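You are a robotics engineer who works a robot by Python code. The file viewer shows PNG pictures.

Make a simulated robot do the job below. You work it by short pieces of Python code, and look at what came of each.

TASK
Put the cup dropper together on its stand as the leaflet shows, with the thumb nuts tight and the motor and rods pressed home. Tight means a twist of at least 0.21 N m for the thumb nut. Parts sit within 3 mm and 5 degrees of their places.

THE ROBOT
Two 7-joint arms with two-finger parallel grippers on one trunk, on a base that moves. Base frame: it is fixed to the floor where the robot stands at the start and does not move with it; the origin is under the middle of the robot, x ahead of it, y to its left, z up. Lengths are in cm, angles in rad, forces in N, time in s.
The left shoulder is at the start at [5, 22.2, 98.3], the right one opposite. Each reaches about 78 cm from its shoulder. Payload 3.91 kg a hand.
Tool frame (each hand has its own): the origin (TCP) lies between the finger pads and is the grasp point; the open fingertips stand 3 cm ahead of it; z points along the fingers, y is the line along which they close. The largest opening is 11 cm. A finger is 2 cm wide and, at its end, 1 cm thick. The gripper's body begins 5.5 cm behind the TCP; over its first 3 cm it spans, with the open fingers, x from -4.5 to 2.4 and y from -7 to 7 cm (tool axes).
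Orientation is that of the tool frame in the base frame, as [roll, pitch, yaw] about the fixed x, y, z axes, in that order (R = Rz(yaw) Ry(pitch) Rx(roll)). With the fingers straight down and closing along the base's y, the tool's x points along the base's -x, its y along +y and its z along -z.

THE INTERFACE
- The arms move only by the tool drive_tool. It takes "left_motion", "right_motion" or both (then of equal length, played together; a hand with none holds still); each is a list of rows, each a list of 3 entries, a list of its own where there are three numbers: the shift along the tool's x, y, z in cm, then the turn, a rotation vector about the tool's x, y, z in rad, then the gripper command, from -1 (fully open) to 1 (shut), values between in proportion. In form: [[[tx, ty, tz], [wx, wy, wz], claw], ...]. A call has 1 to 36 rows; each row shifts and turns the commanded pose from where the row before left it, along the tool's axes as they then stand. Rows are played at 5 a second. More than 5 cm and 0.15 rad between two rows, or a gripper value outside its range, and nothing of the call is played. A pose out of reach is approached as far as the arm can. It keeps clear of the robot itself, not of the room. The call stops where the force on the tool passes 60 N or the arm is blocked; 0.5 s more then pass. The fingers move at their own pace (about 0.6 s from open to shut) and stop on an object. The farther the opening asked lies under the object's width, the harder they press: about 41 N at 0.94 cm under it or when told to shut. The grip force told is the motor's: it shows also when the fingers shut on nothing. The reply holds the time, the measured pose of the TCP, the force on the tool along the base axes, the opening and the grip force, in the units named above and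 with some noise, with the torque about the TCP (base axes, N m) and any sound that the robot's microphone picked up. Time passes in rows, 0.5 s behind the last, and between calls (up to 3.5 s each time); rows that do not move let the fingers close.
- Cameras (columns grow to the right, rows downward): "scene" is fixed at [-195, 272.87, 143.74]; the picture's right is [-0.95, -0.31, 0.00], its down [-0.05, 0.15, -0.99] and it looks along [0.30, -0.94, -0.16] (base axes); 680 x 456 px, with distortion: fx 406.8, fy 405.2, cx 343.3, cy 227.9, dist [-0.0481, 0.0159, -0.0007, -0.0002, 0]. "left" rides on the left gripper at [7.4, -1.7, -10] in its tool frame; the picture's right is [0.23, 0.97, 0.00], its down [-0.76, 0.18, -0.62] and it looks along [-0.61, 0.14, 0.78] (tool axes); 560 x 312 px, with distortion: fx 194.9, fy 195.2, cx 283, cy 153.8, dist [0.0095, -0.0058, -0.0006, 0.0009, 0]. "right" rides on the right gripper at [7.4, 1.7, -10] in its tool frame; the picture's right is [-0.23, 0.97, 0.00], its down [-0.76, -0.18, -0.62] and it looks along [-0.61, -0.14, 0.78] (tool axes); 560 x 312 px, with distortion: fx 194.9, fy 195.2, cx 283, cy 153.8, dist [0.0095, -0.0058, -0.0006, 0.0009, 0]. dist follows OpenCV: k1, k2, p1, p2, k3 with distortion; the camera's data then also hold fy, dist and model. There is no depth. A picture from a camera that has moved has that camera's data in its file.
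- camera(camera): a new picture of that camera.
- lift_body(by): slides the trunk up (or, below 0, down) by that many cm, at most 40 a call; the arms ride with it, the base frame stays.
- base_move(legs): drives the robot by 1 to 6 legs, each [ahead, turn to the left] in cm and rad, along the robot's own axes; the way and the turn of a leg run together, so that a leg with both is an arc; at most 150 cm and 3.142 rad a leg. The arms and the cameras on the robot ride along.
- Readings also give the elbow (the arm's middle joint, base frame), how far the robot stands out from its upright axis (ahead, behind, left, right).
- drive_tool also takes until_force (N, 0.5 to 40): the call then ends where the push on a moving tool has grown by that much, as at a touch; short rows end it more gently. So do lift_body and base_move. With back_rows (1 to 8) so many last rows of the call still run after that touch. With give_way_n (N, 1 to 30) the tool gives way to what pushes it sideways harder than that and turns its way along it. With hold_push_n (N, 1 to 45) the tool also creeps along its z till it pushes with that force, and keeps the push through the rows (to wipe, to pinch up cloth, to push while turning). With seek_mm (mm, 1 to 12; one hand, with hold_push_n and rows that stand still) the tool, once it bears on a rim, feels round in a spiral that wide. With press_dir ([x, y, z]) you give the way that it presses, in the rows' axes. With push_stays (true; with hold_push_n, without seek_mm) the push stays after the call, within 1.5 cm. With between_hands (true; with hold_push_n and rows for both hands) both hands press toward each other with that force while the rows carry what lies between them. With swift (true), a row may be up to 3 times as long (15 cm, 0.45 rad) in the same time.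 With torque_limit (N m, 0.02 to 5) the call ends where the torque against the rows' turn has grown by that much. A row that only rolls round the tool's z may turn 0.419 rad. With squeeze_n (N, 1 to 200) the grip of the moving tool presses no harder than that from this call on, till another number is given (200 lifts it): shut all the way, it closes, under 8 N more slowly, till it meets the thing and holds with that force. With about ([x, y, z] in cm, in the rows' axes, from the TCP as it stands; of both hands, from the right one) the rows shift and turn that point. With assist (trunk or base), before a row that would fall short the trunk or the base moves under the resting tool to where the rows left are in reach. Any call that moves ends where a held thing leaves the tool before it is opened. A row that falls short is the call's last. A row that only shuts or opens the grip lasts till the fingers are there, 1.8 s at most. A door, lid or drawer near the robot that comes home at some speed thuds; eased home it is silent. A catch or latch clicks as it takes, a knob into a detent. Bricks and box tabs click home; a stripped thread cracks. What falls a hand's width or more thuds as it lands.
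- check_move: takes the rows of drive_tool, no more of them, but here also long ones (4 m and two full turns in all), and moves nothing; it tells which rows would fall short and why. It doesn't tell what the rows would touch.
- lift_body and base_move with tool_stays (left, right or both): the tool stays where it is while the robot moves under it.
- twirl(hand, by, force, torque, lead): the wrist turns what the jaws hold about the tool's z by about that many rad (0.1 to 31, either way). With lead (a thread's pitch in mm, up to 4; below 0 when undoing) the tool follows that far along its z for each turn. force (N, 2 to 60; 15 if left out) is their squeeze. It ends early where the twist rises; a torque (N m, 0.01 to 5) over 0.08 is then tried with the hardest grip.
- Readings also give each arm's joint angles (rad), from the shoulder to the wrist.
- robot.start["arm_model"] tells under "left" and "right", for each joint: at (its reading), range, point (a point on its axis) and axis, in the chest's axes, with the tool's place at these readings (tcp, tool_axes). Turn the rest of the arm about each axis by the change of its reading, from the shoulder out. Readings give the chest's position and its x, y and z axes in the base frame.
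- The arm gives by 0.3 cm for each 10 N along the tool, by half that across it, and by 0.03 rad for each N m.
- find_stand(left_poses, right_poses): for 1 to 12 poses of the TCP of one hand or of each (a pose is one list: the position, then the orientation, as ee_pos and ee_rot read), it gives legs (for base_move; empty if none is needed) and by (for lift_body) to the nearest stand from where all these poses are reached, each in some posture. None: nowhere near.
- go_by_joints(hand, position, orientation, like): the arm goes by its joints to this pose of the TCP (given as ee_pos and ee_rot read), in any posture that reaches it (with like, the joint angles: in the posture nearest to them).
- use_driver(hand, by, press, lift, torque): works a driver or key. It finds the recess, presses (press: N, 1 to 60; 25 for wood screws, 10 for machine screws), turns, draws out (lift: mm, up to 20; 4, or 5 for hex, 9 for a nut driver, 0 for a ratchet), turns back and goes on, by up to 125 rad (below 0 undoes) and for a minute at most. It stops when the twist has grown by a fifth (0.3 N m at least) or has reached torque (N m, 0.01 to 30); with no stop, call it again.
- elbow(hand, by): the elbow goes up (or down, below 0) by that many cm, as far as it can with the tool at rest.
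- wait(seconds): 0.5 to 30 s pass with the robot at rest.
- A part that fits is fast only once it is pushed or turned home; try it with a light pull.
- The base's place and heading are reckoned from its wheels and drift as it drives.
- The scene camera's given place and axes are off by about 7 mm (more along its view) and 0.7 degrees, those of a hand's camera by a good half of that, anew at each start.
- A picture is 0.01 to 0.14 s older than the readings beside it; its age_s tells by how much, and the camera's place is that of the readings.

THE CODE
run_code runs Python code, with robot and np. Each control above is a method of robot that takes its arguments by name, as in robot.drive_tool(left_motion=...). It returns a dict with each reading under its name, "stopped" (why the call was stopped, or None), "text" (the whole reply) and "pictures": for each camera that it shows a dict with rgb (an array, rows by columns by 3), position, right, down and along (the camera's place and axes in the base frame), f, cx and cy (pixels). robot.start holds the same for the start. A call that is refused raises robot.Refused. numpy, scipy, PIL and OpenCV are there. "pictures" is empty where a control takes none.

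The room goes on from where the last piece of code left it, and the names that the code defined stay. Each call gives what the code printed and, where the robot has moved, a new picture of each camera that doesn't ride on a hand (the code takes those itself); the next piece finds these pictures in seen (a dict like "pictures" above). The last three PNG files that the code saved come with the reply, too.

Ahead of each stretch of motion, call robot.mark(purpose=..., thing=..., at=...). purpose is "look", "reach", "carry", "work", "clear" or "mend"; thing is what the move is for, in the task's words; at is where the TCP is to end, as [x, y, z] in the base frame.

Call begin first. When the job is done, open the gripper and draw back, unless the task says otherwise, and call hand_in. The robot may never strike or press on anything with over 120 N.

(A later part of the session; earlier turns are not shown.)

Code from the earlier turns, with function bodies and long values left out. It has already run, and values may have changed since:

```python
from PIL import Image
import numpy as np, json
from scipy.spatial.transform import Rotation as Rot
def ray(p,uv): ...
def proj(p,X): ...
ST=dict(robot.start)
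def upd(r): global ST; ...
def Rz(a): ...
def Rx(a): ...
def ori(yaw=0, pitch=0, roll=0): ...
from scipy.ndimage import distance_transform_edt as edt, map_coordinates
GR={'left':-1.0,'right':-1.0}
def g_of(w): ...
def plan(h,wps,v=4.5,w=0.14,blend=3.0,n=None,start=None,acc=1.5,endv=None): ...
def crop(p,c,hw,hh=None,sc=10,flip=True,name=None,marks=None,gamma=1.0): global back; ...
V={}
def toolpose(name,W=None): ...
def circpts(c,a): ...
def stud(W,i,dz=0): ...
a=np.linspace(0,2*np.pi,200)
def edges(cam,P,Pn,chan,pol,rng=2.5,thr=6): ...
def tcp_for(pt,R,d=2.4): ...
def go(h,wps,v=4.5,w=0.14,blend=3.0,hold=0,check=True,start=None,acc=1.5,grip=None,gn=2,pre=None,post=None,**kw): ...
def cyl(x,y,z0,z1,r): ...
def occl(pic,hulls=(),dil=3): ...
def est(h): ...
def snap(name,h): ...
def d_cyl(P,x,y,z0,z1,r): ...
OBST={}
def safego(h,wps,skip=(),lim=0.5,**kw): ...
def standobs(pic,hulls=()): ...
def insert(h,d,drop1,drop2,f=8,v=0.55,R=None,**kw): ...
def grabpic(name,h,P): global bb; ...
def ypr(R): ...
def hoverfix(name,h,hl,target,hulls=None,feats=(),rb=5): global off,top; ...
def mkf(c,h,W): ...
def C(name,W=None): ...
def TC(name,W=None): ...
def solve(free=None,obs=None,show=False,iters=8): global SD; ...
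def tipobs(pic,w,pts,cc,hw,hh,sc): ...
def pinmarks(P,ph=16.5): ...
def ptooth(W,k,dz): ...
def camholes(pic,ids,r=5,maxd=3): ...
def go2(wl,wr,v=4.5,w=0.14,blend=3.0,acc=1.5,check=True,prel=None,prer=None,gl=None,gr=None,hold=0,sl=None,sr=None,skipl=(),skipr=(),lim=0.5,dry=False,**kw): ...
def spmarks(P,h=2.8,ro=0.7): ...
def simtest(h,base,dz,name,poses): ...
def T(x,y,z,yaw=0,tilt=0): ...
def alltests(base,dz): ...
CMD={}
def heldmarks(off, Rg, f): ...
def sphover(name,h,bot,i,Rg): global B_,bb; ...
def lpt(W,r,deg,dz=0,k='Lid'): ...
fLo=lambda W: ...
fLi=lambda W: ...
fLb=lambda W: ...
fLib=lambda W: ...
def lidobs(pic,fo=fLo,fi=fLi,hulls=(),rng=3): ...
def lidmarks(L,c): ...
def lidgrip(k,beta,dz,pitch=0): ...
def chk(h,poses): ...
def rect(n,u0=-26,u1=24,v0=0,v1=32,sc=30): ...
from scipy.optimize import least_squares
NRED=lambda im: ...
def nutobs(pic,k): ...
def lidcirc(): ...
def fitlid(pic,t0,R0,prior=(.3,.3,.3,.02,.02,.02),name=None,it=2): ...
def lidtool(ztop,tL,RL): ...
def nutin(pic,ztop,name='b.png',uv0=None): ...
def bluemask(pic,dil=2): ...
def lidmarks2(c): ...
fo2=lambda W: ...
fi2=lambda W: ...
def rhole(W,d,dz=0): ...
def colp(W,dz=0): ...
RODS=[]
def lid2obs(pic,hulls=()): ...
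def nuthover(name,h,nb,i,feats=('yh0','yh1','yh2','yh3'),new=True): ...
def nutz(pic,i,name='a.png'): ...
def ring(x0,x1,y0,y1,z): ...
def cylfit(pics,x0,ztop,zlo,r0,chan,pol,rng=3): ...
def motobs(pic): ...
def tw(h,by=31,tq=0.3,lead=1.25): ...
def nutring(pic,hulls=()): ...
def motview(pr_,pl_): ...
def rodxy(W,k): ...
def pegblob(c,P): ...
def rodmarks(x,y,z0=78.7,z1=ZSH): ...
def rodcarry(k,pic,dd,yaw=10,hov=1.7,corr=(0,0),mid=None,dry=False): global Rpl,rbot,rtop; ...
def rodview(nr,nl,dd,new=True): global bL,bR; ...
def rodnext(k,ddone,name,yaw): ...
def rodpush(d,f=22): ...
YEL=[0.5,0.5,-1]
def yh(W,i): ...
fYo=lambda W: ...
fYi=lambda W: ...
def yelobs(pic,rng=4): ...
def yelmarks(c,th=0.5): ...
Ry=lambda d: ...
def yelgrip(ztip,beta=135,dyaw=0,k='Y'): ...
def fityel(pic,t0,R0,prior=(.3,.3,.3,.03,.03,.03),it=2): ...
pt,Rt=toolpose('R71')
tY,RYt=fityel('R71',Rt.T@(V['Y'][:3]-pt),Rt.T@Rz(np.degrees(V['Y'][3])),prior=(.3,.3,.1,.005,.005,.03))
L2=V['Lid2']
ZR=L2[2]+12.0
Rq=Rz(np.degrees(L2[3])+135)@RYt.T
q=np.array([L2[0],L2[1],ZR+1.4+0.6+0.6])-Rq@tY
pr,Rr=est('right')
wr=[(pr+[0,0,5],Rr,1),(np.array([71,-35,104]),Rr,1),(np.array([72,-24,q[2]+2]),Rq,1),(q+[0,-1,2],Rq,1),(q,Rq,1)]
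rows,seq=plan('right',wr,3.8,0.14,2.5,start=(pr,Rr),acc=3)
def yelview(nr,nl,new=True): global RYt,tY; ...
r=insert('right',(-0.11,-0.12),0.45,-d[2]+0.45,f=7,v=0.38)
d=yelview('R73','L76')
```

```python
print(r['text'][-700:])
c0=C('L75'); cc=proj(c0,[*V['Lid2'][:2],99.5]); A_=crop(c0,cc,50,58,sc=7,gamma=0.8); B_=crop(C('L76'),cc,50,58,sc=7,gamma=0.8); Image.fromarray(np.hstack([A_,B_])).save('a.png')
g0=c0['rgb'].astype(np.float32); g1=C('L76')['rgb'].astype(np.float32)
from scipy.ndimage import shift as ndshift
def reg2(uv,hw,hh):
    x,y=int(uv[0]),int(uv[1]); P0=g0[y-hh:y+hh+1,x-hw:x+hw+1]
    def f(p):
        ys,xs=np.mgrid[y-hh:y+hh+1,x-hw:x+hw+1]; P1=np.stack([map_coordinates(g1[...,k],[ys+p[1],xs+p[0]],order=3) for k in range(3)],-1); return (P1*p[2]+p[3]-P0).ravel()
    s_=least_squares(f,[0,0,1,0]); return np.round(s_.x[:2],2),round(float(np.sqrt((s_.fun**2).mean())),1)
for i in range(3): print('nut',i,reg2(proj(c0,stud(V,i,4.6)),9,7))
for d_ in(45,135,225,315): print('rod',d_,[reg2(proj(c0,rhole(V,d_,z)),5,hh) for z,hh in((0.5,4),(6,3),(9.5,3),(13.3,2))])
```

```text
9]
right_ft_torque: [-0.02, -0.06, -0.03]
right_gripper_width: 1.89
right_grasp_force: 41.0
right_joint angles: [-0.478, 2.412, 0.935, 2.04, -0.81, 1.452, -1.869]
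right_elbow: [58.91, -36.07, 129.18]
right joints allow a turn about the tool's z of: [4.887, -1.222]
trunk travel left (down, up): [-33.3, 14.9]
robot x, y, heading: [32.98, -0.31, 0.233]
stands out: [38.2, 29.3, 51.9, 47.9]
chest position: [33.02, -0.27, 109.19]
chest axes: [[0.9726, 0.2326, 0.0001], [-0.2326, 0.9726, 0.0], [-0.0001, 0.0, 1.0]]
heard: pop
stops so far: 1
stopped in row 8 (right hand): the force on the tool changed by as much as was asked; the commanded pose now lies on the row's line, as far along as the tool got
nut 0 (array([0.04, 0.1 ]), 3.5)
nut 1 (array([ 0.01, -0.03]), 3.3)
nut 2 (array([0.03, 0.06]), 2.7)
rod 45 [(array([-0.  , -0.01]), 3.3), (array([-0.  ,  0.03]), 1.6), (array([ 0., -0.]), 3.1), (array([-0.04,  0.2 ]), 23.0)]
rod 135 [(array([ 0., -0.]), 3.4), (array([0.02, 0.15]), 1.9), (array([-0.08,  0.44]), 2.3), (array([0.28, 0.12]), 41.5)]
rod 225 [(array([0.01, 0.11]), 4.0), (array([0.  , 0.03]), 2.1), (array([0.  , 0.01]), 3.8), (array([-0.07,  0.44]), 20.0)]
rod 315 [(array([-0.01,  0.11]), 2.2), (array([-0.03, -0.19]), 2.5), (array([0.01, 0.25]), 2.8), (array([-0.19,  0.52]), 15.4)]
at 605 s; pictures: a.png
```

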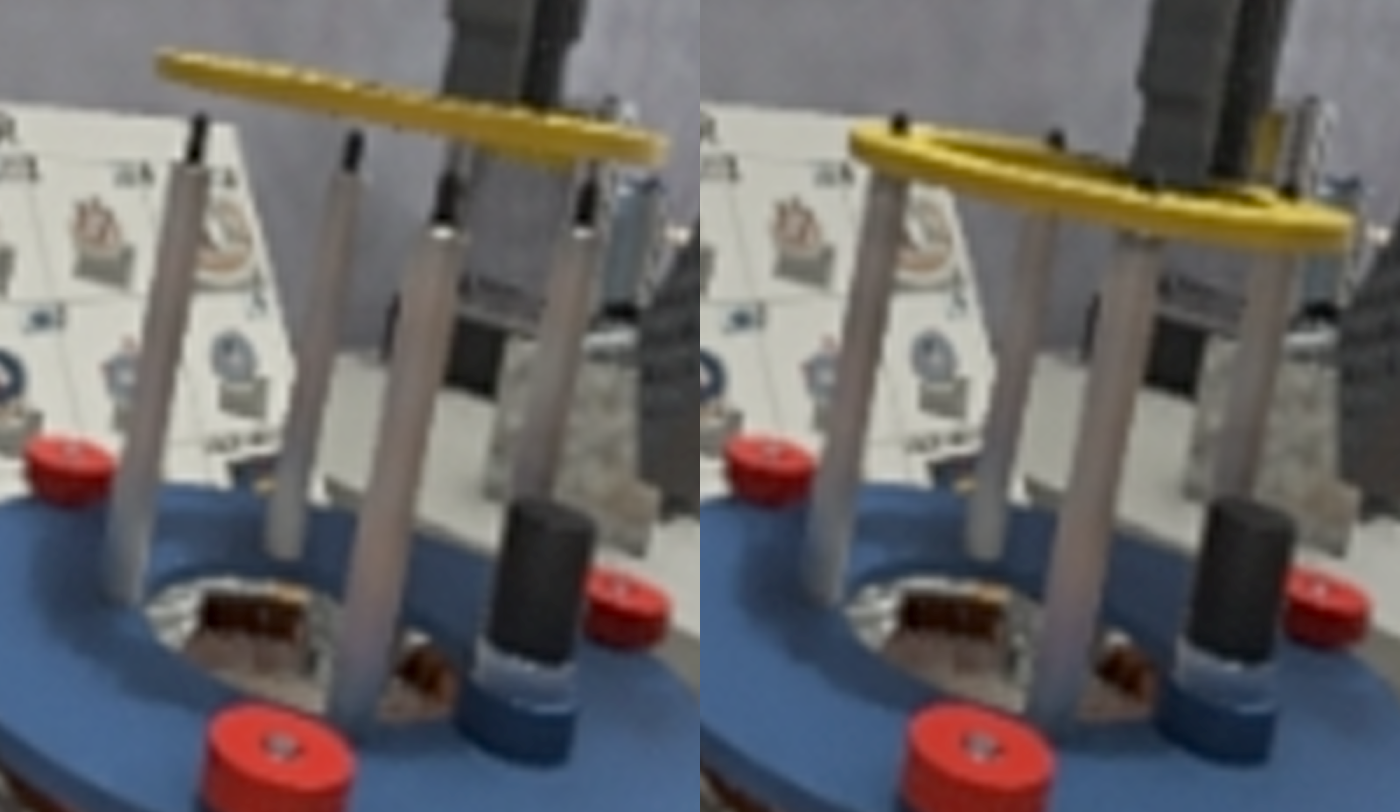

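```python
pr,Rr=est('right'); RP=ori(-2,0); o=g_of(3.0); ZT_=V['Lid2'][2]+13.4
def pegpose(d_,up): return tcp_for(rhole(V,d_,13.4+up)-0.3*RP[:,1],RP,2.9)
tg=pegpose(225,0.45)
wr=[(pr+[0,0,2.2],Rr,o),(tg+[0,0,0.7],RP,1),(tg,RP,1)]
robot.mark(purpose='mend',thing='rods: press home again after the pop (letting go of the yellow ring)',at=[float(x) for x in tg])
GR['right']=o
r=go('right',wr,v=1.6,blend=0.7,acc=2,hold=1,pre=[[[0,0,0],[0,0,0],o]]*2,start=(pr,Rr))
def pegview(nr,nl,d_):
    snap(nr,'right'); snap(nl,'left'); lid2obs(nl); nutring(nl); solve(); pt,Rt=toolpose(nr); tip=pt+2.9*Rt[:,2]
    Mr=np.vstack([circpts([*rhole(V,k,z),r_],a[::8]) for z,r_ in((12.6,.37),(13.4,.05)) for k in(45,135,225,315)]+[circpts([*V['Lid2'][:2],V['Lid2'][2]+12.6,6.57],a)])
    c=C(nr); crop(c,(280,156),280,156,sc=3,name='a.png',gamma=0.75,marks=[(proj(c,Mr),(255,0,0))])
    c=C(nl); crop(c,proj(c,[*V['Lid2'][:2],106]),48,26,sc=14,name='b.png',gamma=0.75,marks=[(proj(c,Mr),(255,0,0)),proj(c,np.array([tip+Rt@[x,y,0] for x in(-1,0,1) for y in(-1,0,1)]))])
    print('peg in tool',np.round(Rt.T@(rhole(V,d_,13.4)-tip),2))
pegview('R74','L77',225)
```

```text
right t 607.7 pos [ 65.79  -7.88 109.98] ypr [-2.1  0.1 -0.1] F [-0.5, -0.1, 0.1] T [0.0, -0.02, 0.0] w 0.0 gf 31.8 stopped: None
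   q [-0.407, 2.459, 0.995, 2.094, -0.71, 1.454, -1.782] elbow [57.32, -35.14, 130.94] chest [33.03, -0.27, 109.2]
   >> stops so far: 1
   est-aim [-0.1  -0.22  0.01] [-0.19  0.01 -0.05]
L77 rim 34 6 
 nut 0 20 nut 1 20 nut 2 14
peg in tool [-0.1   0.53  0.45]
at 608 s; pictures: scene, a.png, b.png
```

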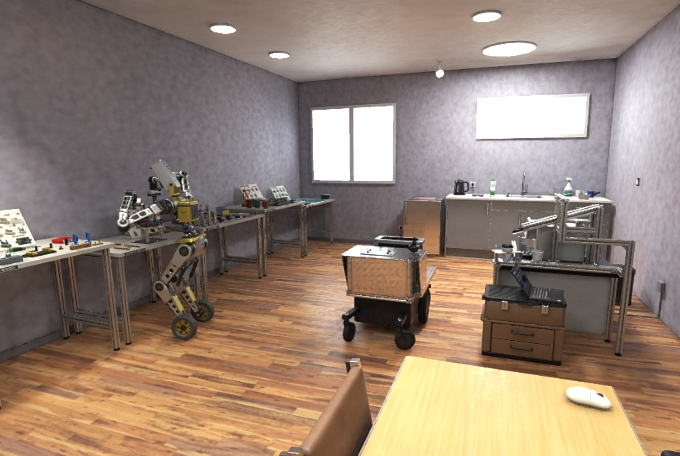

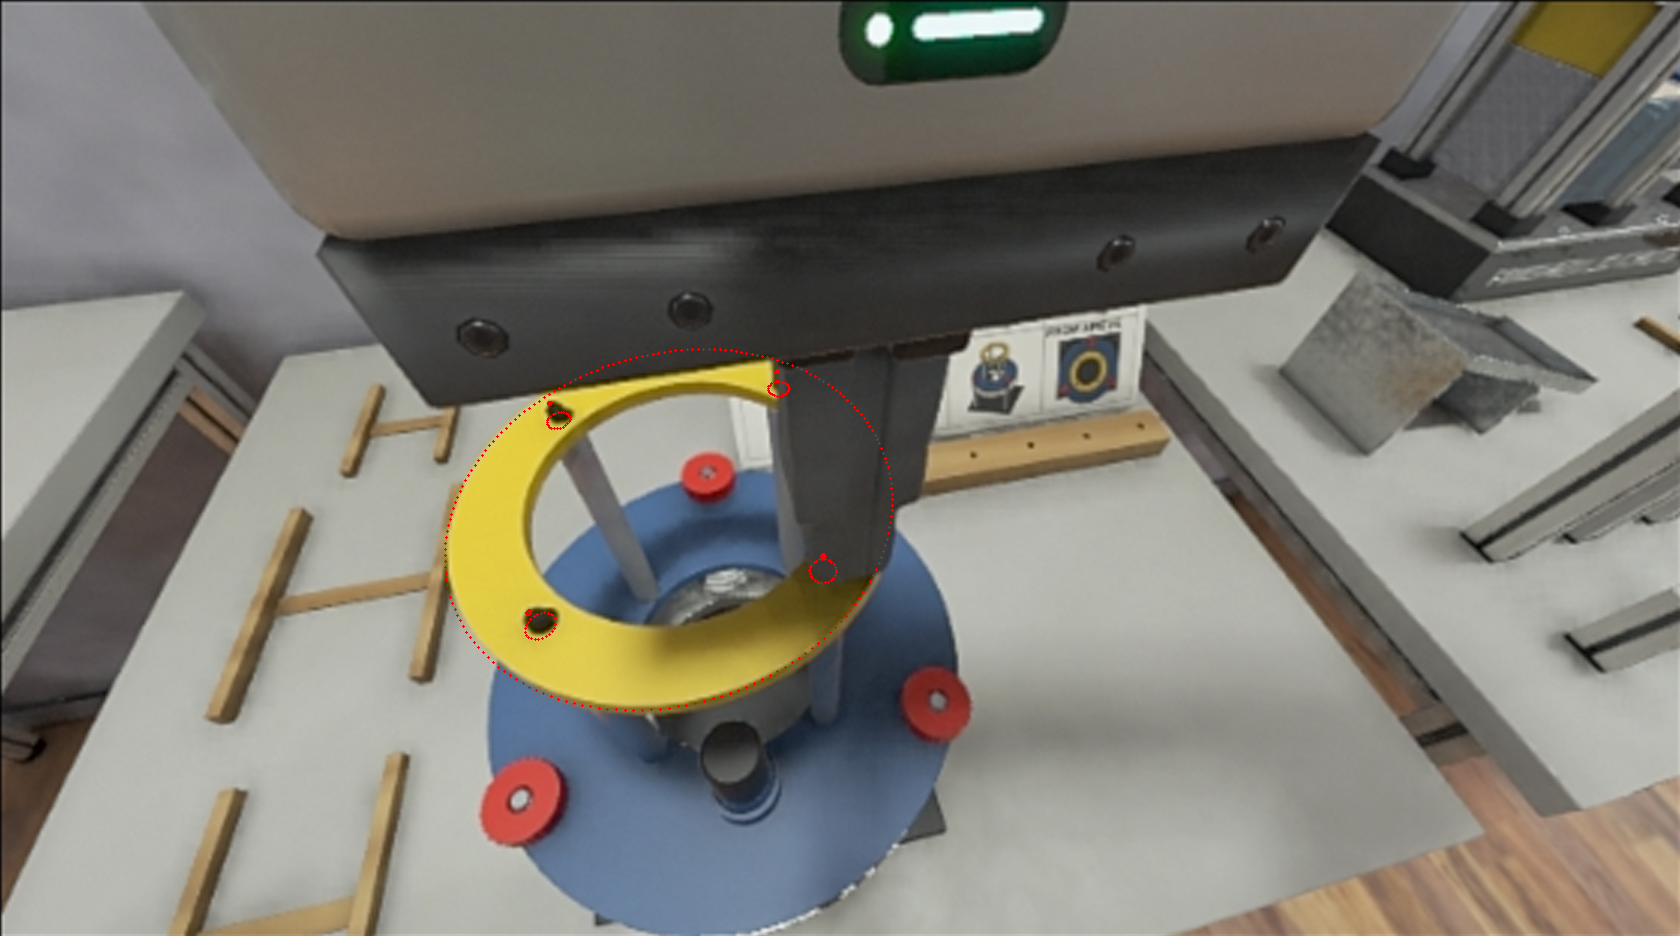

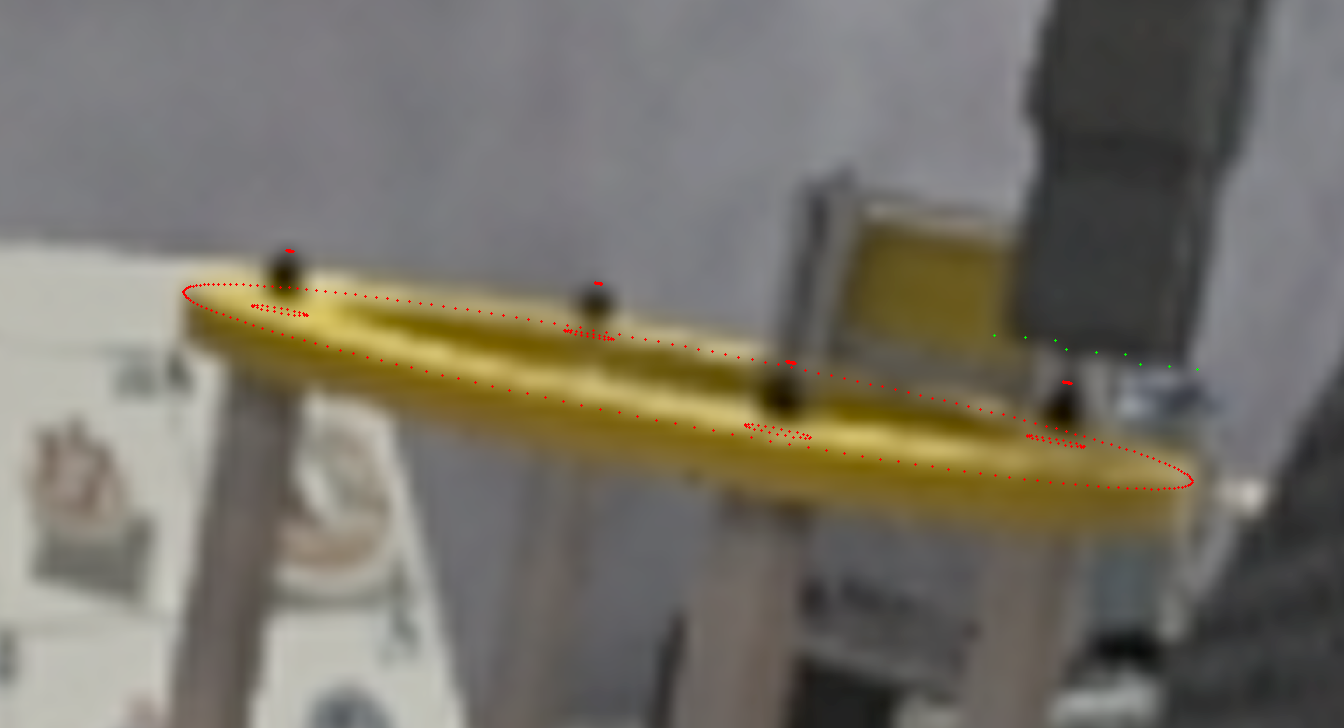

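```python
def Fm(r): return np.array(r.get('right_mean force',r['right_wrist_force']),float)
def touch(dxy=(0,0),drop=0.9):
    pr,Rr=est('right'); n=int(np.ceil(drop/0.15)); v1=Rr.T@np.array([dxy[0],dxy[1],-0.2]); v2=Rr.T@np.array([0,0,-0.15])
    r=upd(robot.drive_tool(right_motion=[[list(v1),[0,0,0],1]]+[[list(v2),[0,0,0],1]]*n,until_force=1.5)); CMD['right']=None
    print('touch z',round(est('right')[0][2]-2.9-V['Lid2'][2],2),'F',Fm(r),r['stopped'] and 'stop',r.get('heard')); return r
def step(dv):
    Rr=est('right')[1]; v=Rr.T@np.array(dv,float)
    r=upd(robot.drive_tool(right_motion=[[list(v/2),[0,0,0],1]]*2+[[[0,0,0],[0,0,0],1]]*2)); LOAD.append(np.array(dv,float))
    print('step',np.round(dv,2),'F',Fm(r),'now',r['right_wrist_force'],'T',r['right_ft_torque'],'pos',r['right_ee_pos'],'heard',r.get('heard'),r['stopped']); return r
robot.mark(purpose='mend',thing='near right rod: press home again',at=[float(x) for x in pegpose(225,0)])
LOAD=[]; r=touch((0.03,0.2)); r=step([0,0,-0.3])
```

```text
touch z 13.46 F [-0.7  0.1 -0.3] stop pop
step [ 0.   0.  -0.3] F [ 0.23 -0.58  7.32] now [1.3, -1.4, 8.5] T [-0.03, 0.01, -0.03] pos [65.81, -7.53, 109.57] heard snap None
at 610 s; pictures: scene
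```

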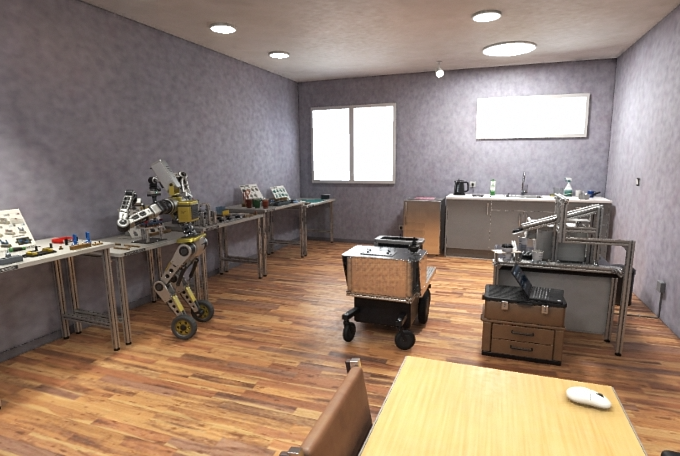

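```python
print([l for l in r['text'].split('\n') if 'heard' in l])
def liftoff(up=0.9):
    Rr=est('right')[1]; v=Rr.T@np.array([0,0,1.0])
    r=upd(robot.drive_tool(right_motion=[[list(v*up*0.55),[0,0,0],1],[list(v*up*0.45),[0,0,0],1]])); CMD['right']=None
    print('liftoff F',r['right_wrist_force'],'pos',r['right_ee_pos'],'heard',r.get('heard'),r['stopped']); return r
robot.mark(purpose='mend',thing='near right rod: lift off its peg',at=[float(x) for x in pegpose(225,0.6)])
r=liftoff()
```

```text
['heard: snap']
liftoff F [0.2, 0.1, 0.2] pos [65.71, -7.57, 110.21] heard None None
at 611 s; pictures: scene
```

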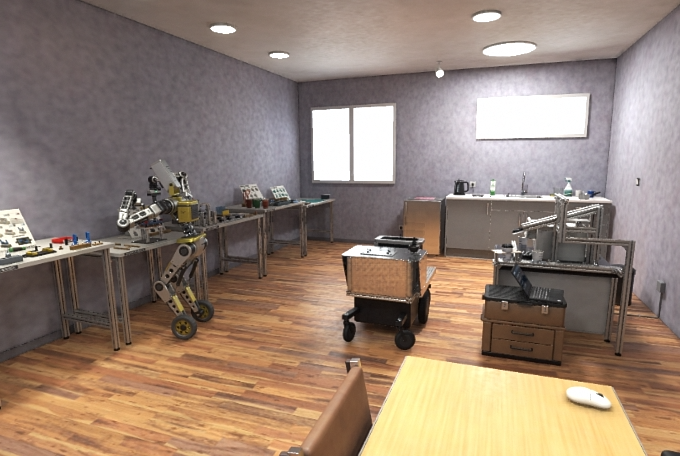

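```python
def tohover(d_,up=0.5):
    pr,Rr=est('right'); tg=pegpose(d_,up+0.06)
    robot.mark(purpose='mend',thing='rod: press home again',at=[float(x) for x in pegpose(d_,0)])
    r=go('right',[(0.5*(pr+tg)+[0,0,0.7],RP,1),(tg+[0,0,0.6],RP,1),(tg,RP,1)],v=2.0,blend=1.0,acc=2,hold=1,start=(pr,Rr)); pt,Rt=est('right'); e=Rt.T@(rhole(V,d_,13.46)-pt-2.9*Rt[:,2]); print('peg in tool',np.round(e,2)); return e
def press(gap,into=0.3):
    Rr=est('right')[1]; v=Rr.T@np.array([0,0,-1.0]); n=int(round((into+0.1)/0.1))
    rows=[[list(v*(gap-0.1)/2),[0,0,0],1]]*2+[[list(v*(into+0.1)/n),[0,0,0],1]]*n+[[[0,0,0],[0,0,0],1]]*2
    r=upd(robot.drive_tool(right_motion=rows)); CMD['right']=None
    print('press F',Fm(r),'now',r['right_wrist_force'],'tip z',round(est('right')[0][2]-2.9-V['Lid2'][2],2),[l for l in r['text'].split('\n') if 'heard' in l],r['stopped']); return r
e=tohover(135)
assert abs(e[0])<0.5 and 0<e[1]<0.65
r=press(e[2])
```

```text
CHECK: right hand would fall short: row 5, 6 (row 5: joint 2 at its end (1 is at the shoulder); short by 0.6 cm and 0.0 rad; another posture of the arm reaches the last pose; with assist the robot looks for a place from which the rows are in reach)
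Traceback (most recent call last):
  File "code172", line 11, in <module>
    e=tohover(135)
  File "code172", line 5, in tohover
    r=go('right',[(0.5*(pr+tg)+[0,0,0.7],RP,1),(tg+[0,0,0.6],RP,1),(tg,RP,1)],v=2.0,blend=1.0,acc=2,hold=1,start=(pr,Rr)); pt,Rt=est('right'); e=Rt.T@(rhole(V,d_,13.46)-pt-2.9*Rt[:,2]); print('peg in tool',np.round(e,2)); return e
  File "code35", line 12, in go
    if not okcheck(c): print('CHECK:',c['text']); raise RuntimeError('unreachable')
                                                  ^^^^^^^^^^^^^^^^^^^^^^^^^^^^^^^^^
RuntimeError: unreachable
at 611 s; pictures: scene
```

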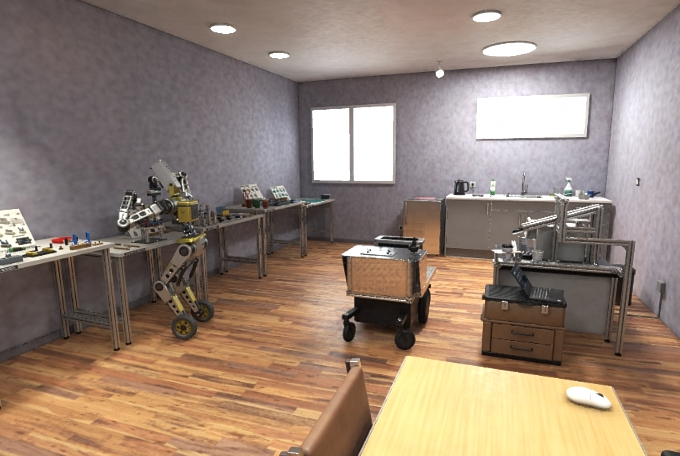

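```python
AM=robot.start['arm_model']
def fk(h,q,chest=None):
    m=AM[h]; Tm=np.eye(4); pts=[]
    for i in range(7):
        ax=np.array(m['axis'][i],float); p=np.array(m['point'][i],float); Rj=Rot.from_rotvec(ax/np.linalg.norm(ax)*(q[i]-m['at'][i])).as_matrix(); pts.append((Tm@np.r_[p,1])[:3]); A_=np.eye(4); A_[:3,:3]=Rj; A_[:3,3]=p-Rj@p; Tm=Tm@A_
    cp=np.array(ST['chest position']) if chest is None else chest; Rc=np.array(ST['chest axes']).T
    return cp+Rc@(Tm@np.r_[m['tcp'],1])[:3],Rc@Tm[:3,:3]@np.array(m['tool_axes']).T,[cp+Rc@p for p in pts]
q0=np.array(ST['right_joint angles']); p_,R_,pts=fk('right',q0); print(np.round(p_,2),ST['right_ee_pos'],np.round(ypr(R_),1),np.round(pts[3],1),ST['right_elbow'])
def ik(h,p,R,q,ez,chest=None):
    def f(x):
        a_,b_,pts=fk(h,x,chest); return np.r_[a_-p,20*Rot.from_matrix(b_@R.T).as_rotvec(),pts[3][2]-ez]
    s_=least_squares(f,q); return s_.x,np.abs(s_.fun).max()
for dz in(0,):
  for d_ in(135,45,315):
    q=q0
    for ez in(132,130,127,124,121,118):
        q,er=ik('right',pegpose(d_,0),RP,q,ez,np.array(ST['chest position'])+[0,0,dz]); print(dz,d_,ez,np.round(q,2),round(er,2))
```

```text
[ 65.76  -7.54 110.26] [65.71, -7.57, 110.21] [-2.1 -0.1 -0.1] [ 58.2 -35.3 130.3] [58.36, -35.28, 130.33]
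0 135 132 [-0.56  2.68  1.13  1.94 -0.71  1.4  -1.68] 0.0
0 135 130 [-0.67  2.64  1.25  1.94 -0.79  1.47 -1.6 ] 0.0
0 135 127 [-0.83  2.61  1.43  1.94 -0.89  1.58 -1.51] 0.0
0 135 124 [-0.98  2.61  1.6   1.94 -0.98  1.69 -1.43] 0.0
0 135 121 [-1.13  2.62  1.77  1.94 -1.05  1.8  -1.36] 0.0
0 135 118 [-1.27  2.65  1.93  1.94 -1.12  1.91 -1.29] 0.0
0 45 132 [-0.59  2.75  0.94  1.71 -0.7   1.4  -1.93] 0.0
0 45 130 [-0.68  2.69  1.08  1.71 -0.8   1.47 -1.85] 0.0
0 45 127 [-0.83  2.64  1.27  1.71 -0.93  1.58 -1.76] 0.0
0 45 124 [-0.98  2.61  1.46  1.71 -1.04  1.69 -1.68] 0.0
0 45 121 [-1.12  2.61  1.65  1.71 -1.13  1.81 -1.62] 0.0
0 45 118 [-1.26  2.63  1.82  1.71 -1.22  1.92 -1.57] 0.0
0 315 132 [-0.43  2.57  0.79  1.87 -0.71  1.4  -2.04] 0.0
0 315 130 [-0.53  2.5   0.92  1.87 -0.8   1.47 -1.96] 0.0
0 315 127 [-0.68  2.43  1.13  1.87 -0.91  1.58 -1.87] 0.0
0 315 124 [-0.85  2.38  1.34  1.87 -1.    1.69 -1.79] 0.0
0 315 121 [-1.02  2.37  1.56  1.87 -1.08  1.8  -1.72] 0.0
0 315 118 [-1.19  2.38  1.77  1.87 -1.15  1.92 -1.66] 0.0
at 611 s; pictures: none, as the robot has not moved
```

```python
RP=Rx(7)@ori(-2,0); print(np.round(RP[:,2],2)); print(np.round(ik('right',pegpose(135,0),RP,q0,129)[0],2),np.round(ik('right',pegpose(45,0),RP,q0,129)[0],2))
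def press(gap,into=0.3):
    Rr=est('right')[1]; v=Rr.T@np.array([0,0,-1.0]); v2=Rr.T@np.array([0,0.5*Rr[1,2],-1.0]); n=int(round((into+0.1)/0.1))
    rows=[[list(v*(gap-0.1)/2),[0,0,0],1]]*2+[[list(v2*(into+0.1)/n),[0,0,0],1]]*n+[[[0,0,0],[0,0,0],1]]*2
    r=upd(robot.drive_tool(right_motion=rows)); CMD['right']=None
    print('press F',Fm(r),'now',r['right_wrist_force'],'tip z',round(est('right')[0][2]-2.9-V['Lid2'][2],2),[l for l in r['text'].split('\n') if 'heard' in l],r['stopped']); return r
def tohover(d_,up=0.5):
    pr,Rr=est('right'); tg=pegpose(d_,up+0.06)
    robot.mark(purpose='mend',thing='rod: press home again',at=[float(x) for x in pegpose(d_,0)])
    r=go('right',[(0.5*(pr+tg)+[0,0,0.7],RP,1),(tg+[0,0,0.6],RP,1),(tg,RP,1)],v=2.0,blend=1.0,acc=2,hold=1,start=(pr,Rr)); pt,Rt=est('right'); P=rhole(V,d_,13.46)
    gap=(Rt[:,2]@(P-pt)-2.9)/-Rt[2,2]; e=Rt.T@(P+[0,0,gap]-pt); e[2]=gap; print('peg in tool',np.round(e,2)); return e
e=tohover(135)
assert abs(e[0])<0.5 and 0<e[1]<0.65
r=press(e[2])
```

```text
[ 0.    0.12 -0.99]
[-0.67  2.55  1.25  2.   -0.81  1.38 -1.61] [-0.69  2.6   1.1   1.77 -0.81  1.39 -1.86]
Traceback (most recent call last):
  File "code174", line 13, in <module>
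    e=tohover(135)
  File "code174", line 9, in tohover
    pr,Rr=est('right'); tg=pegpose(d_,up+0.06)
          ~~~^^^^^^^^^
  File "code40", line 7, in est
    p,R=est_raw(h); s=V['st%d'%STAND]; Rs=Rz(np.degrees(s[2])); return Rs@(p-PIV)+PIV+[s[0],s[1],0],Rs@R
        ~~~~~~~^^^
  File "code40", line 4, in est_raw
    pf,Rf=fk(h,ST[h+'_joint angles']); A=np.array(ST['chest axes']).T; U,_,Vt=np.linalg.svd(A@Rf); Rf=U@Vt
    ^^^^^
ValueError: too many values to unpack (expected 2)
at 611 s; pictures: none, as the robot has not moved
```

```python
fk3=fk
def fk(h,q,*a_):
    Rc=np.array(ST['chest axes']).T; p,R,_=fk3(h,q); return Rc.T@(p-np.array(ST['chest position'])),Rc.T@R
def ik(h,p,R,q,ez,chest=None):
    def f(x):
        a_,b_,pts=fk3(h,x,chest); return np.r_[a_-p,20*Rot.from_matrix(b_@R.T).as_rotvec(),pts[3][2]-ez]
    s_=least_squares(f,q); return s_.x,np.abs(s_.fun).max()
p,R=est('right'); print(np.round(p,2),np.round(ypr(R),2))
print(ST['right_joint angles'], ST.get('right_elbow'), [k for k in ST])
q=np.array(ST['right_joint angles'])
print(AM['right']['range'])
for lean in (0,7,10,13,16):
    RP=Rx(lean)@ori(-2,0)
    for d_ in (315,45,135):
        tg=pegpose(d_,0)
        out=[]
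        for ez in (122,124,126,129):
            x,e=ik('right',tg,RP,q,ez); out.append((ez,round(x[1],2),round(e,2)))
        print(lean,d_,np.round(tg,1),out,chk('right',[(tg+[0,0,1.2],RP),(tg-[0,0,0.5],RP)])[:100])
```

```text
[ 65.81  -7.65 110.22] [-2.08 -0.02 -0.14]
[-0.452, 2.445, 1.054, 2.082, -0.73, 1.485, -1.752] [58.36, -35.28, 130.33] ['stopped', 'text', 'time', 'left_ee_pos', 'left_ee_rot', 'left_wrist_force', 'left_ft_torque', 'left_gripper_width', 'left_grasp_force', 'left_joint angles', 'left_elbow', 'right_ee_pos', 'right_ee_rot', 'right_wrist_force', 'right_ft_torque', 'right_gripper_width', 'right_grasp_force', 'right_joint angles', 'right_elbow', 'trunk travel left (down, up)', 'robot x, y, heading', 'stands out', 'chest position', 'chest axes', 'pictures', 'arm_model', "right joints allow a turn about the tool's z of", "left joints allow a turn about the tool's z of", 'left_mean force', 'right_mean force', 'stopped in row 4 (left hand)', 'stopped in row 8 (left hand)', 'stops so far', 'stopped in leg 2', 'stopped in row 7 (left hand)', 'stopped in row 6 (left hand)', 'stopped in row 12 (right hand)', 'stopped in row 13 (left hand)', 'stopped in row 9 (left hand)', 'stopped in row 8 (right hand)', 'fingers rolled', 'strokes', 'stopped in row 5 (left hand)', 'heard', 'stopped in row 5 (right hand)', 'stopped in row 7 (right hand)', 'stopped in row 9 (right hand)', 'stopped in row 10 (right hand)', 'a touch in row 6; it went on from row 7', 'stopped in row 4 (right hand)']
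[[-1.15192, 2.96706], [-0.40143, 2.56563], [-2.56563, 2.56563], [0.03491, 2.51327], [-2.86234, 2.86234], [-2.00713, 2.00713], [-3.00197, 3.00197]]
0 315 [ 73.3  -8.  109.5] [(122, np.float64(2.37), np.float64(0.0)), (124, np.float64(2.38), np.float64(0.0)), (126, np.float64(2.41), np.float64(0.0)), (129, np.float64(2.47), np.float64(0.0))] ok
0 45 [ 73.7  -0.6 109.5] [(122, np.float64(2.61), np.float64(0.0)), (124, np.float64(2.61), np.float64(0.0)), (126, np.float64(2.63), np.float64(0.0)), (129, np.float64(2.67), np.float64(0.0))] right hand would fall short: row 1, 2 (row 1: joint 2 at its end (1 is at the shoulder); short by 2.
0 135 [ 66.2  -0.2 109.5] [(122, np.float64(2.61), np.float64(0.0)), (124, np.float64(2.61), np.float64(0.0)), (126, np.float64(2.61), np.float64(0.0)), (129, np.float64(2.63), np.float64(0.0))] right hand would fall short: row 1, 2 (row 1: joint 2 at its end (1 is at the shoulder); short by 1.
7 315 [ 73.3  -8.4 109.5] [(122, np.float64(2.29), np.float64(0.0)), (124, np.float64(2.31), np.float64(0.0)), (126, np.float64(2.34), np.float64(0.0)), (129, np.float64(2.41), np.float64(0.0))] ok
7 45 [ 73.7  -0.9 109.5] [(122, np.float64(2.52), np.float64(0.0)), (124, np.float64(2.53), np.float64(0.0)), (126, np.float64(2.55), np.float64(0.0)), (129, np.float64(2.6), np.float64(0.0))] ok
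7 135 [ 66.2  -0.6 109.5] [(122, np.float64(2.52), np.float64(0.0)), (124, np.float64(2.51), np.float64(0.0)), (126, np.float64(2.52), np.float64(0.0)), (129, np.float64(2.55), np.float64(0.0))] ok
10 315 [ 73.3  -8.5 109.4] [(122, np.float64(2.25), np.float64(0.0)), (124, np.float64(2.28), np.float64(0.0)), (126, np.float64(2.31), np.float64(0.0)), (129, np.float64(2.39), np.float64(0.0))] ok
10 45 [ 73.7  -1.1 109.4] [(122, np.float64(2.48), np.float64(0.0)), (124, np.float64(2.49), np.float64(0.0)), (126, np.float64(2.51), np.float64(0.0)), (129, np.float64(2.57), np.float64(0.0))] ok
10 135 [ 66.2  -0.7 109.4] [(122, np.float64(2.47), np.float64(0.0)), (124, np.float64(2.47), np.float64(0.0)), (126, np.float64(2.48), np.float64(0.0)), (129, np.float64(2.52), np.float64(0.0))] ok
13 315 [ 73.3  -8.7 109.4] [(122, np.float64(2.22), np.float64(0.0)), (124, np.float64(2.25), np.float64(0.0)), (126, np.float64(2.29), np.float64(0.0)), (129, np.float64(2.37), np.float64(0.0))] ok
13 45 [ 73.7  -1.2 109.4] [(122, np.float64(2.45), np.float64(0.0)), (124, np.float64(2.46), np.float64(0.0)), (126, np.float64(2.48), np.float64(0.0)), (129, np.float64(2.54), np.float64(0.0))] ok
13 135 [ 66.2  -0.9 109.4] [(122, np.float64(2.43), np.float64(0.0)), (124, np.float64(2.43), np.float64(0.0)), (126, np.float64(2.44), np.float64(0.0)), (129, np.float64(2.48), np.float64(0.0))] ok
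16 315 [ 73.3  -8.8 109.3] [(122, np.float64(2.19), np.float64(0.0)), (124, np.float64(2.22), np.float64(0.0)), (126, np.float64(2.27), np.float64(0.0)), (129, np.float64(2.36), np.float64(0.0))] ok
16 45 [ 73.7  -1.4 109.3] [(122, np.float64(2.41), np.float64(0.0)), (124, np.float64(2.42), np.float64(0.0)), (126, np.float64(2.45), np.float64(0.0)), (129, np.float64(2.51), np.float64(0.0))] ok
16 135 [ 66.2  -1.  109.3] [(122, np.float64(2.39), np.float64(0.0)), (124, np.float64(2.39), np.float64(0.0)), (126, np.float64(2.41), np.float64(0.0)), (129, np.float64(2.45), np.float64(0.0))] ok
at 611 s; pictures: scene
```

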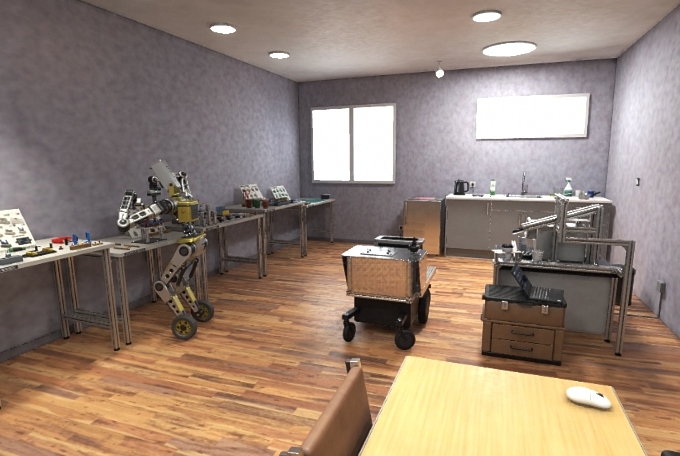

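```python
RP=Rx(8)@ori(-2,0)
e=tohover(135)
print(ST['right_joint angles'],ST['right_elbow'])
pegview('R75','L78',135)
```

```text
right t 612.4 pos [ 66.19  -0.52 109.85] ypr [-2.2 -0.2  7.9] F [-0.5, 0.1, -0.1] T [0.01, -0.02, -0.01] w 0.0 gf 31.8 stopped: None
   q [-0.595, 2.562, 1.182, 2.002, -0.749, 1.333, -1.66] elbow [61.5, -31.2, 130.08] chest [33.03, -0.27, 109.18]
   >> stops so far: 1
   est-aim [-0.02 -0.06 -0.1 ] [-0.12 -0.01 -0.05]
peg in tool [-0.02  0.37  0.4 ]
[-0.595, 2.562, 1.182, 2.002, -0.749, 1.333, -1.66] [61.5, -31.2, 130.08]
L78 rim 33 4 
 nut 0 20 nut 1 20 nut 2 15
peg in tool [-0.02  0.3   0.46]
at 612 s; pictures: scene, a.png, b.png
```

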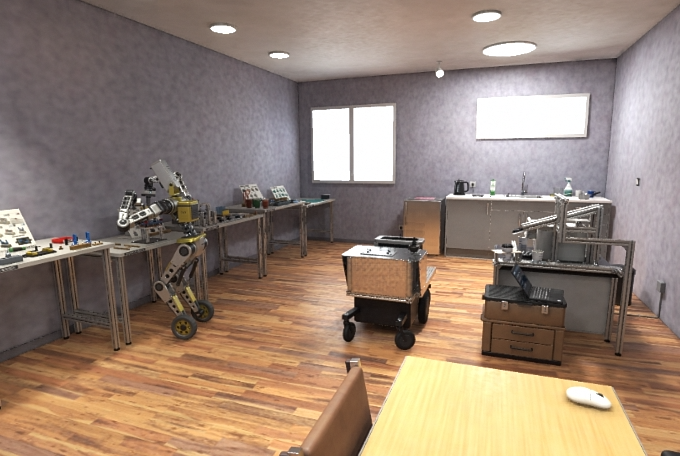

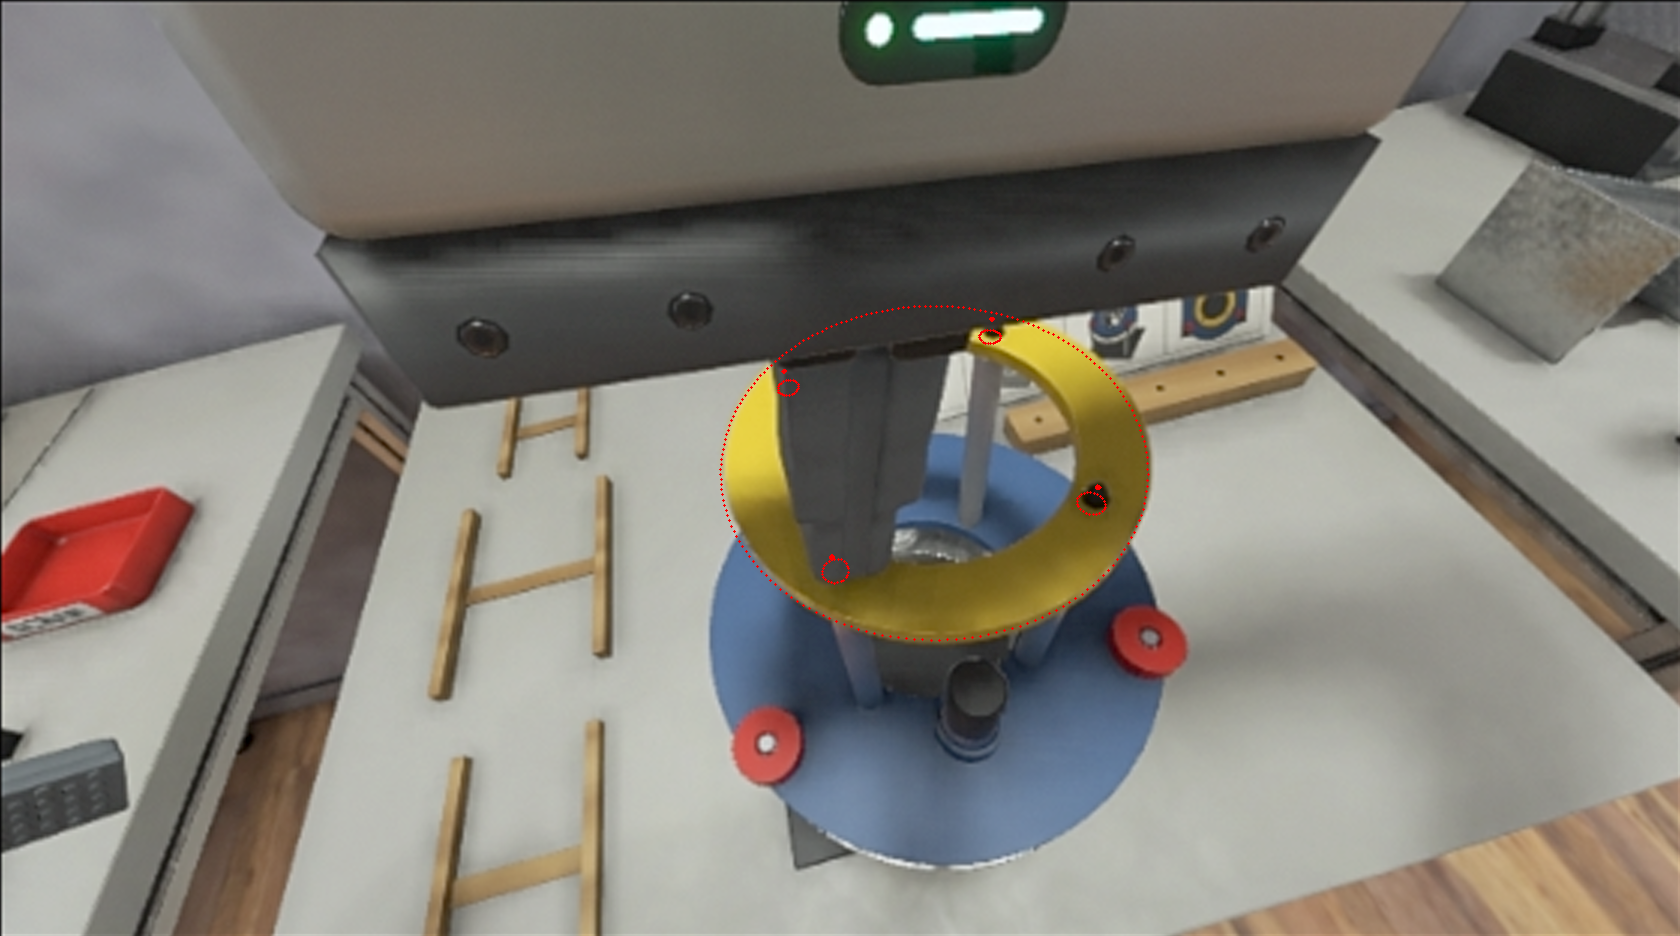

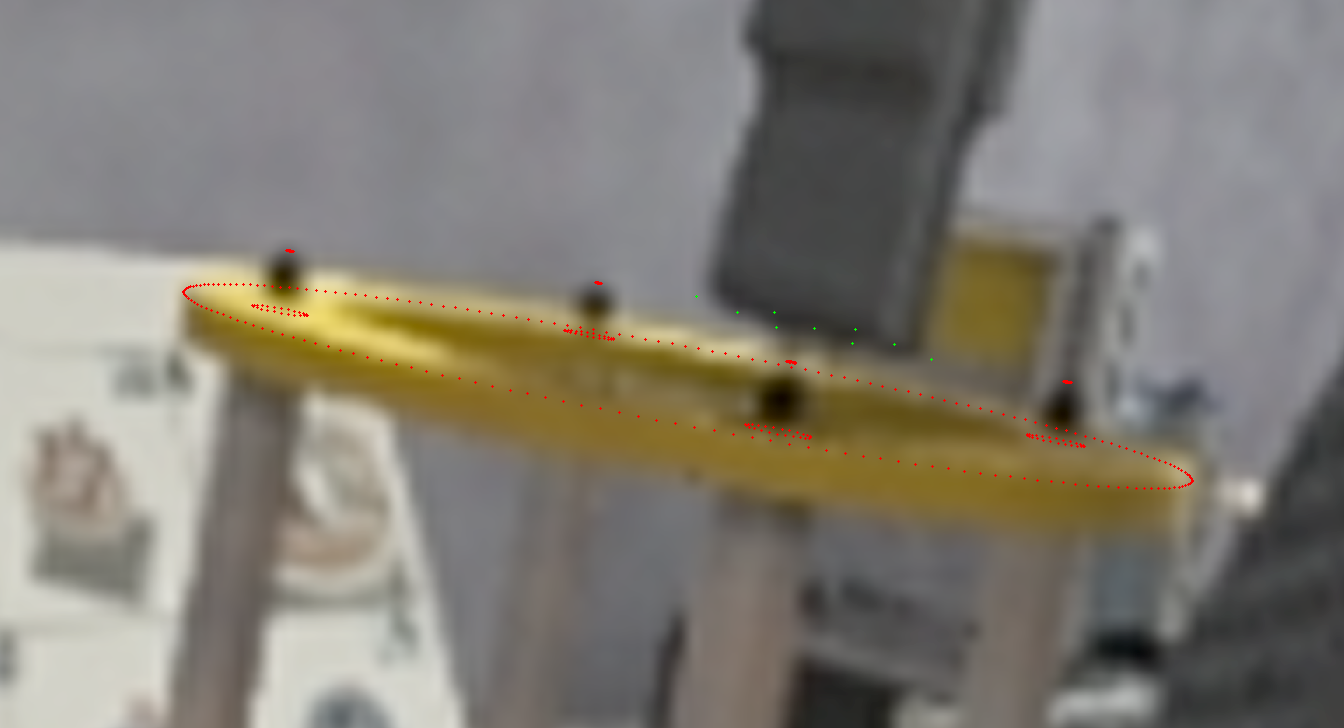

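```python
r=press(0.42)
print(r['text'][:900])
```

```text
press F [-0.09  0.09  4.42] now [-0.5, 0.8, 3.6] tip z 13.4 ['heard: pop'] None
time: 614.1
left_ee_pos: [60.56, 18.74, 107.52]
left_ee_rot: [-3.14, 0.839, 2.128]
left_wrist_force: [0.1, -0.3, -0.4]
left_mean force: [-0.22, -0.01, 0.03]
left_ft_torque: [0.01, -0.01, -0.02]
left_gripper_width: 10.99
left_grasp_force: 0.1
left_joint angles: [0.941, 0.871, -0.284, 2.416, -1.36, 1.536, -3.018]
left_elbow: [44.0, 48.31, 99.47]
right_ee_pos: [66.19, -0.32, 109.49]
right_ee_rot: [3.002, -0.004, 3.104]
right_wrist_force: [-0.5, 0.8, 3.6]
right_mean force: [-0.09, 0.09, 4.42]
right_ft_torque: [0.06, -0.03, -0.04]
right_gripper_width: 0.0
right_grasp_force: 31.3
right_joint angles: [-0.653, 2.546, 1.237, 2.009, -0.794, 1.353, -1.621]
right_elbow: [62.31, -31.67, 129.3]
right joints allow a turn about the tool's z of: [4.538, -1.571]
trunk travel left (down, up): [-33.3, 14.9]
robot x, y, heading: [32.98, -0.31, 0.233]
stands out: [38.2, 29.3, 51.9, 43.9]
chest position: [33.0
at 614 s; pictures: scene
```

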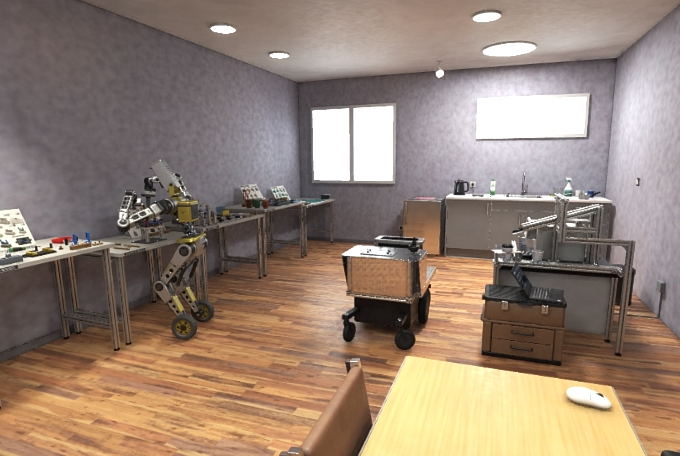

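```python
r=step([0,0,-0.15])
```

```text
step [ 0.    0.   -0.15] F [-0.1 -0.1  9. ] now [0.4, 0.6, 8.4] T [0.04, -0.02, -0.02] pos [66.2, -0.33, 109.47] heard None None
at 615 s; pictures: scene
```

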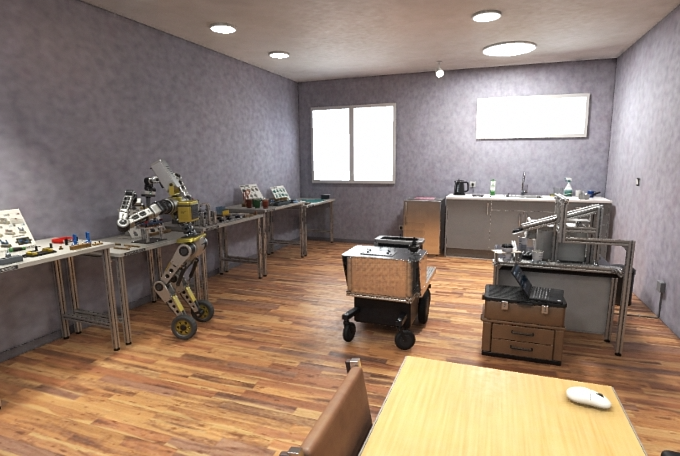

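```python
r=step([0,0,-0.2])
```

```text
step [ 0.   0.  -0.2] F [-0.51 -0.09 13.02] now [-0.7, -0.7, 12.8] T [0.06, -0.03, 0.0] pos [66.2, -0.31, 109.46] heard None None
at 616 s; pictures: scene
```

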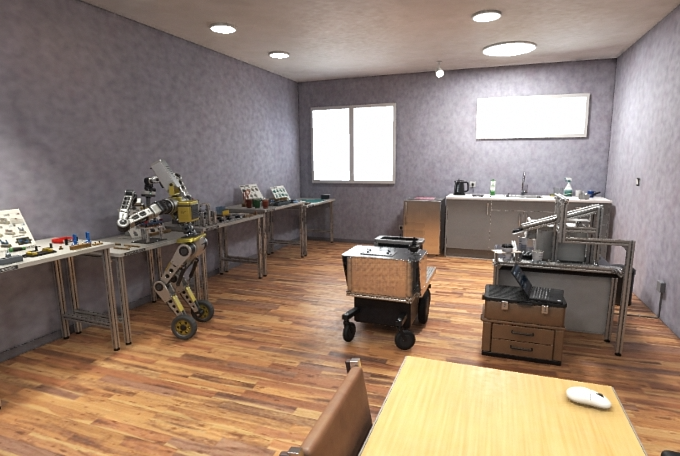

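```python
snap('R76','right'); snap('L79','left')
def rodmarks(zs=(0.05,6,11.9)):
    return np.vstack([circpts([*rhole(V,k,z),0.5],a[::8]) for z in zs for k in(45,135,225,315)]+[circpts([*rhole(V,k,13.4),0.05],a[::8]) for k in(45,135,225,315)])
c=C('L79'); crop(c,proj(c,[*V['Lid2'][:2],99.5]),70,70,sc=9,name='a.png',gamma=0.75,marks=[(proj(c,rodmarks()),(255,0,0))])
c=C('L78'); crop(c,proj(c,[*V['Lid2'][:2],99.5]),70,70,sc=9,name='b.png',gamma=0.75,marks=[(proj(c,rodmarks()),(255,0,0))])
c=C('R76'); crop(c,(310,170),110,110,sc=6,name='c.png',gamma=0.75,marks=[(proj(c,rodmarks()),(255,0,0))])
```

```text
at 616 s; pictures: a.png, b.png, c.png
```

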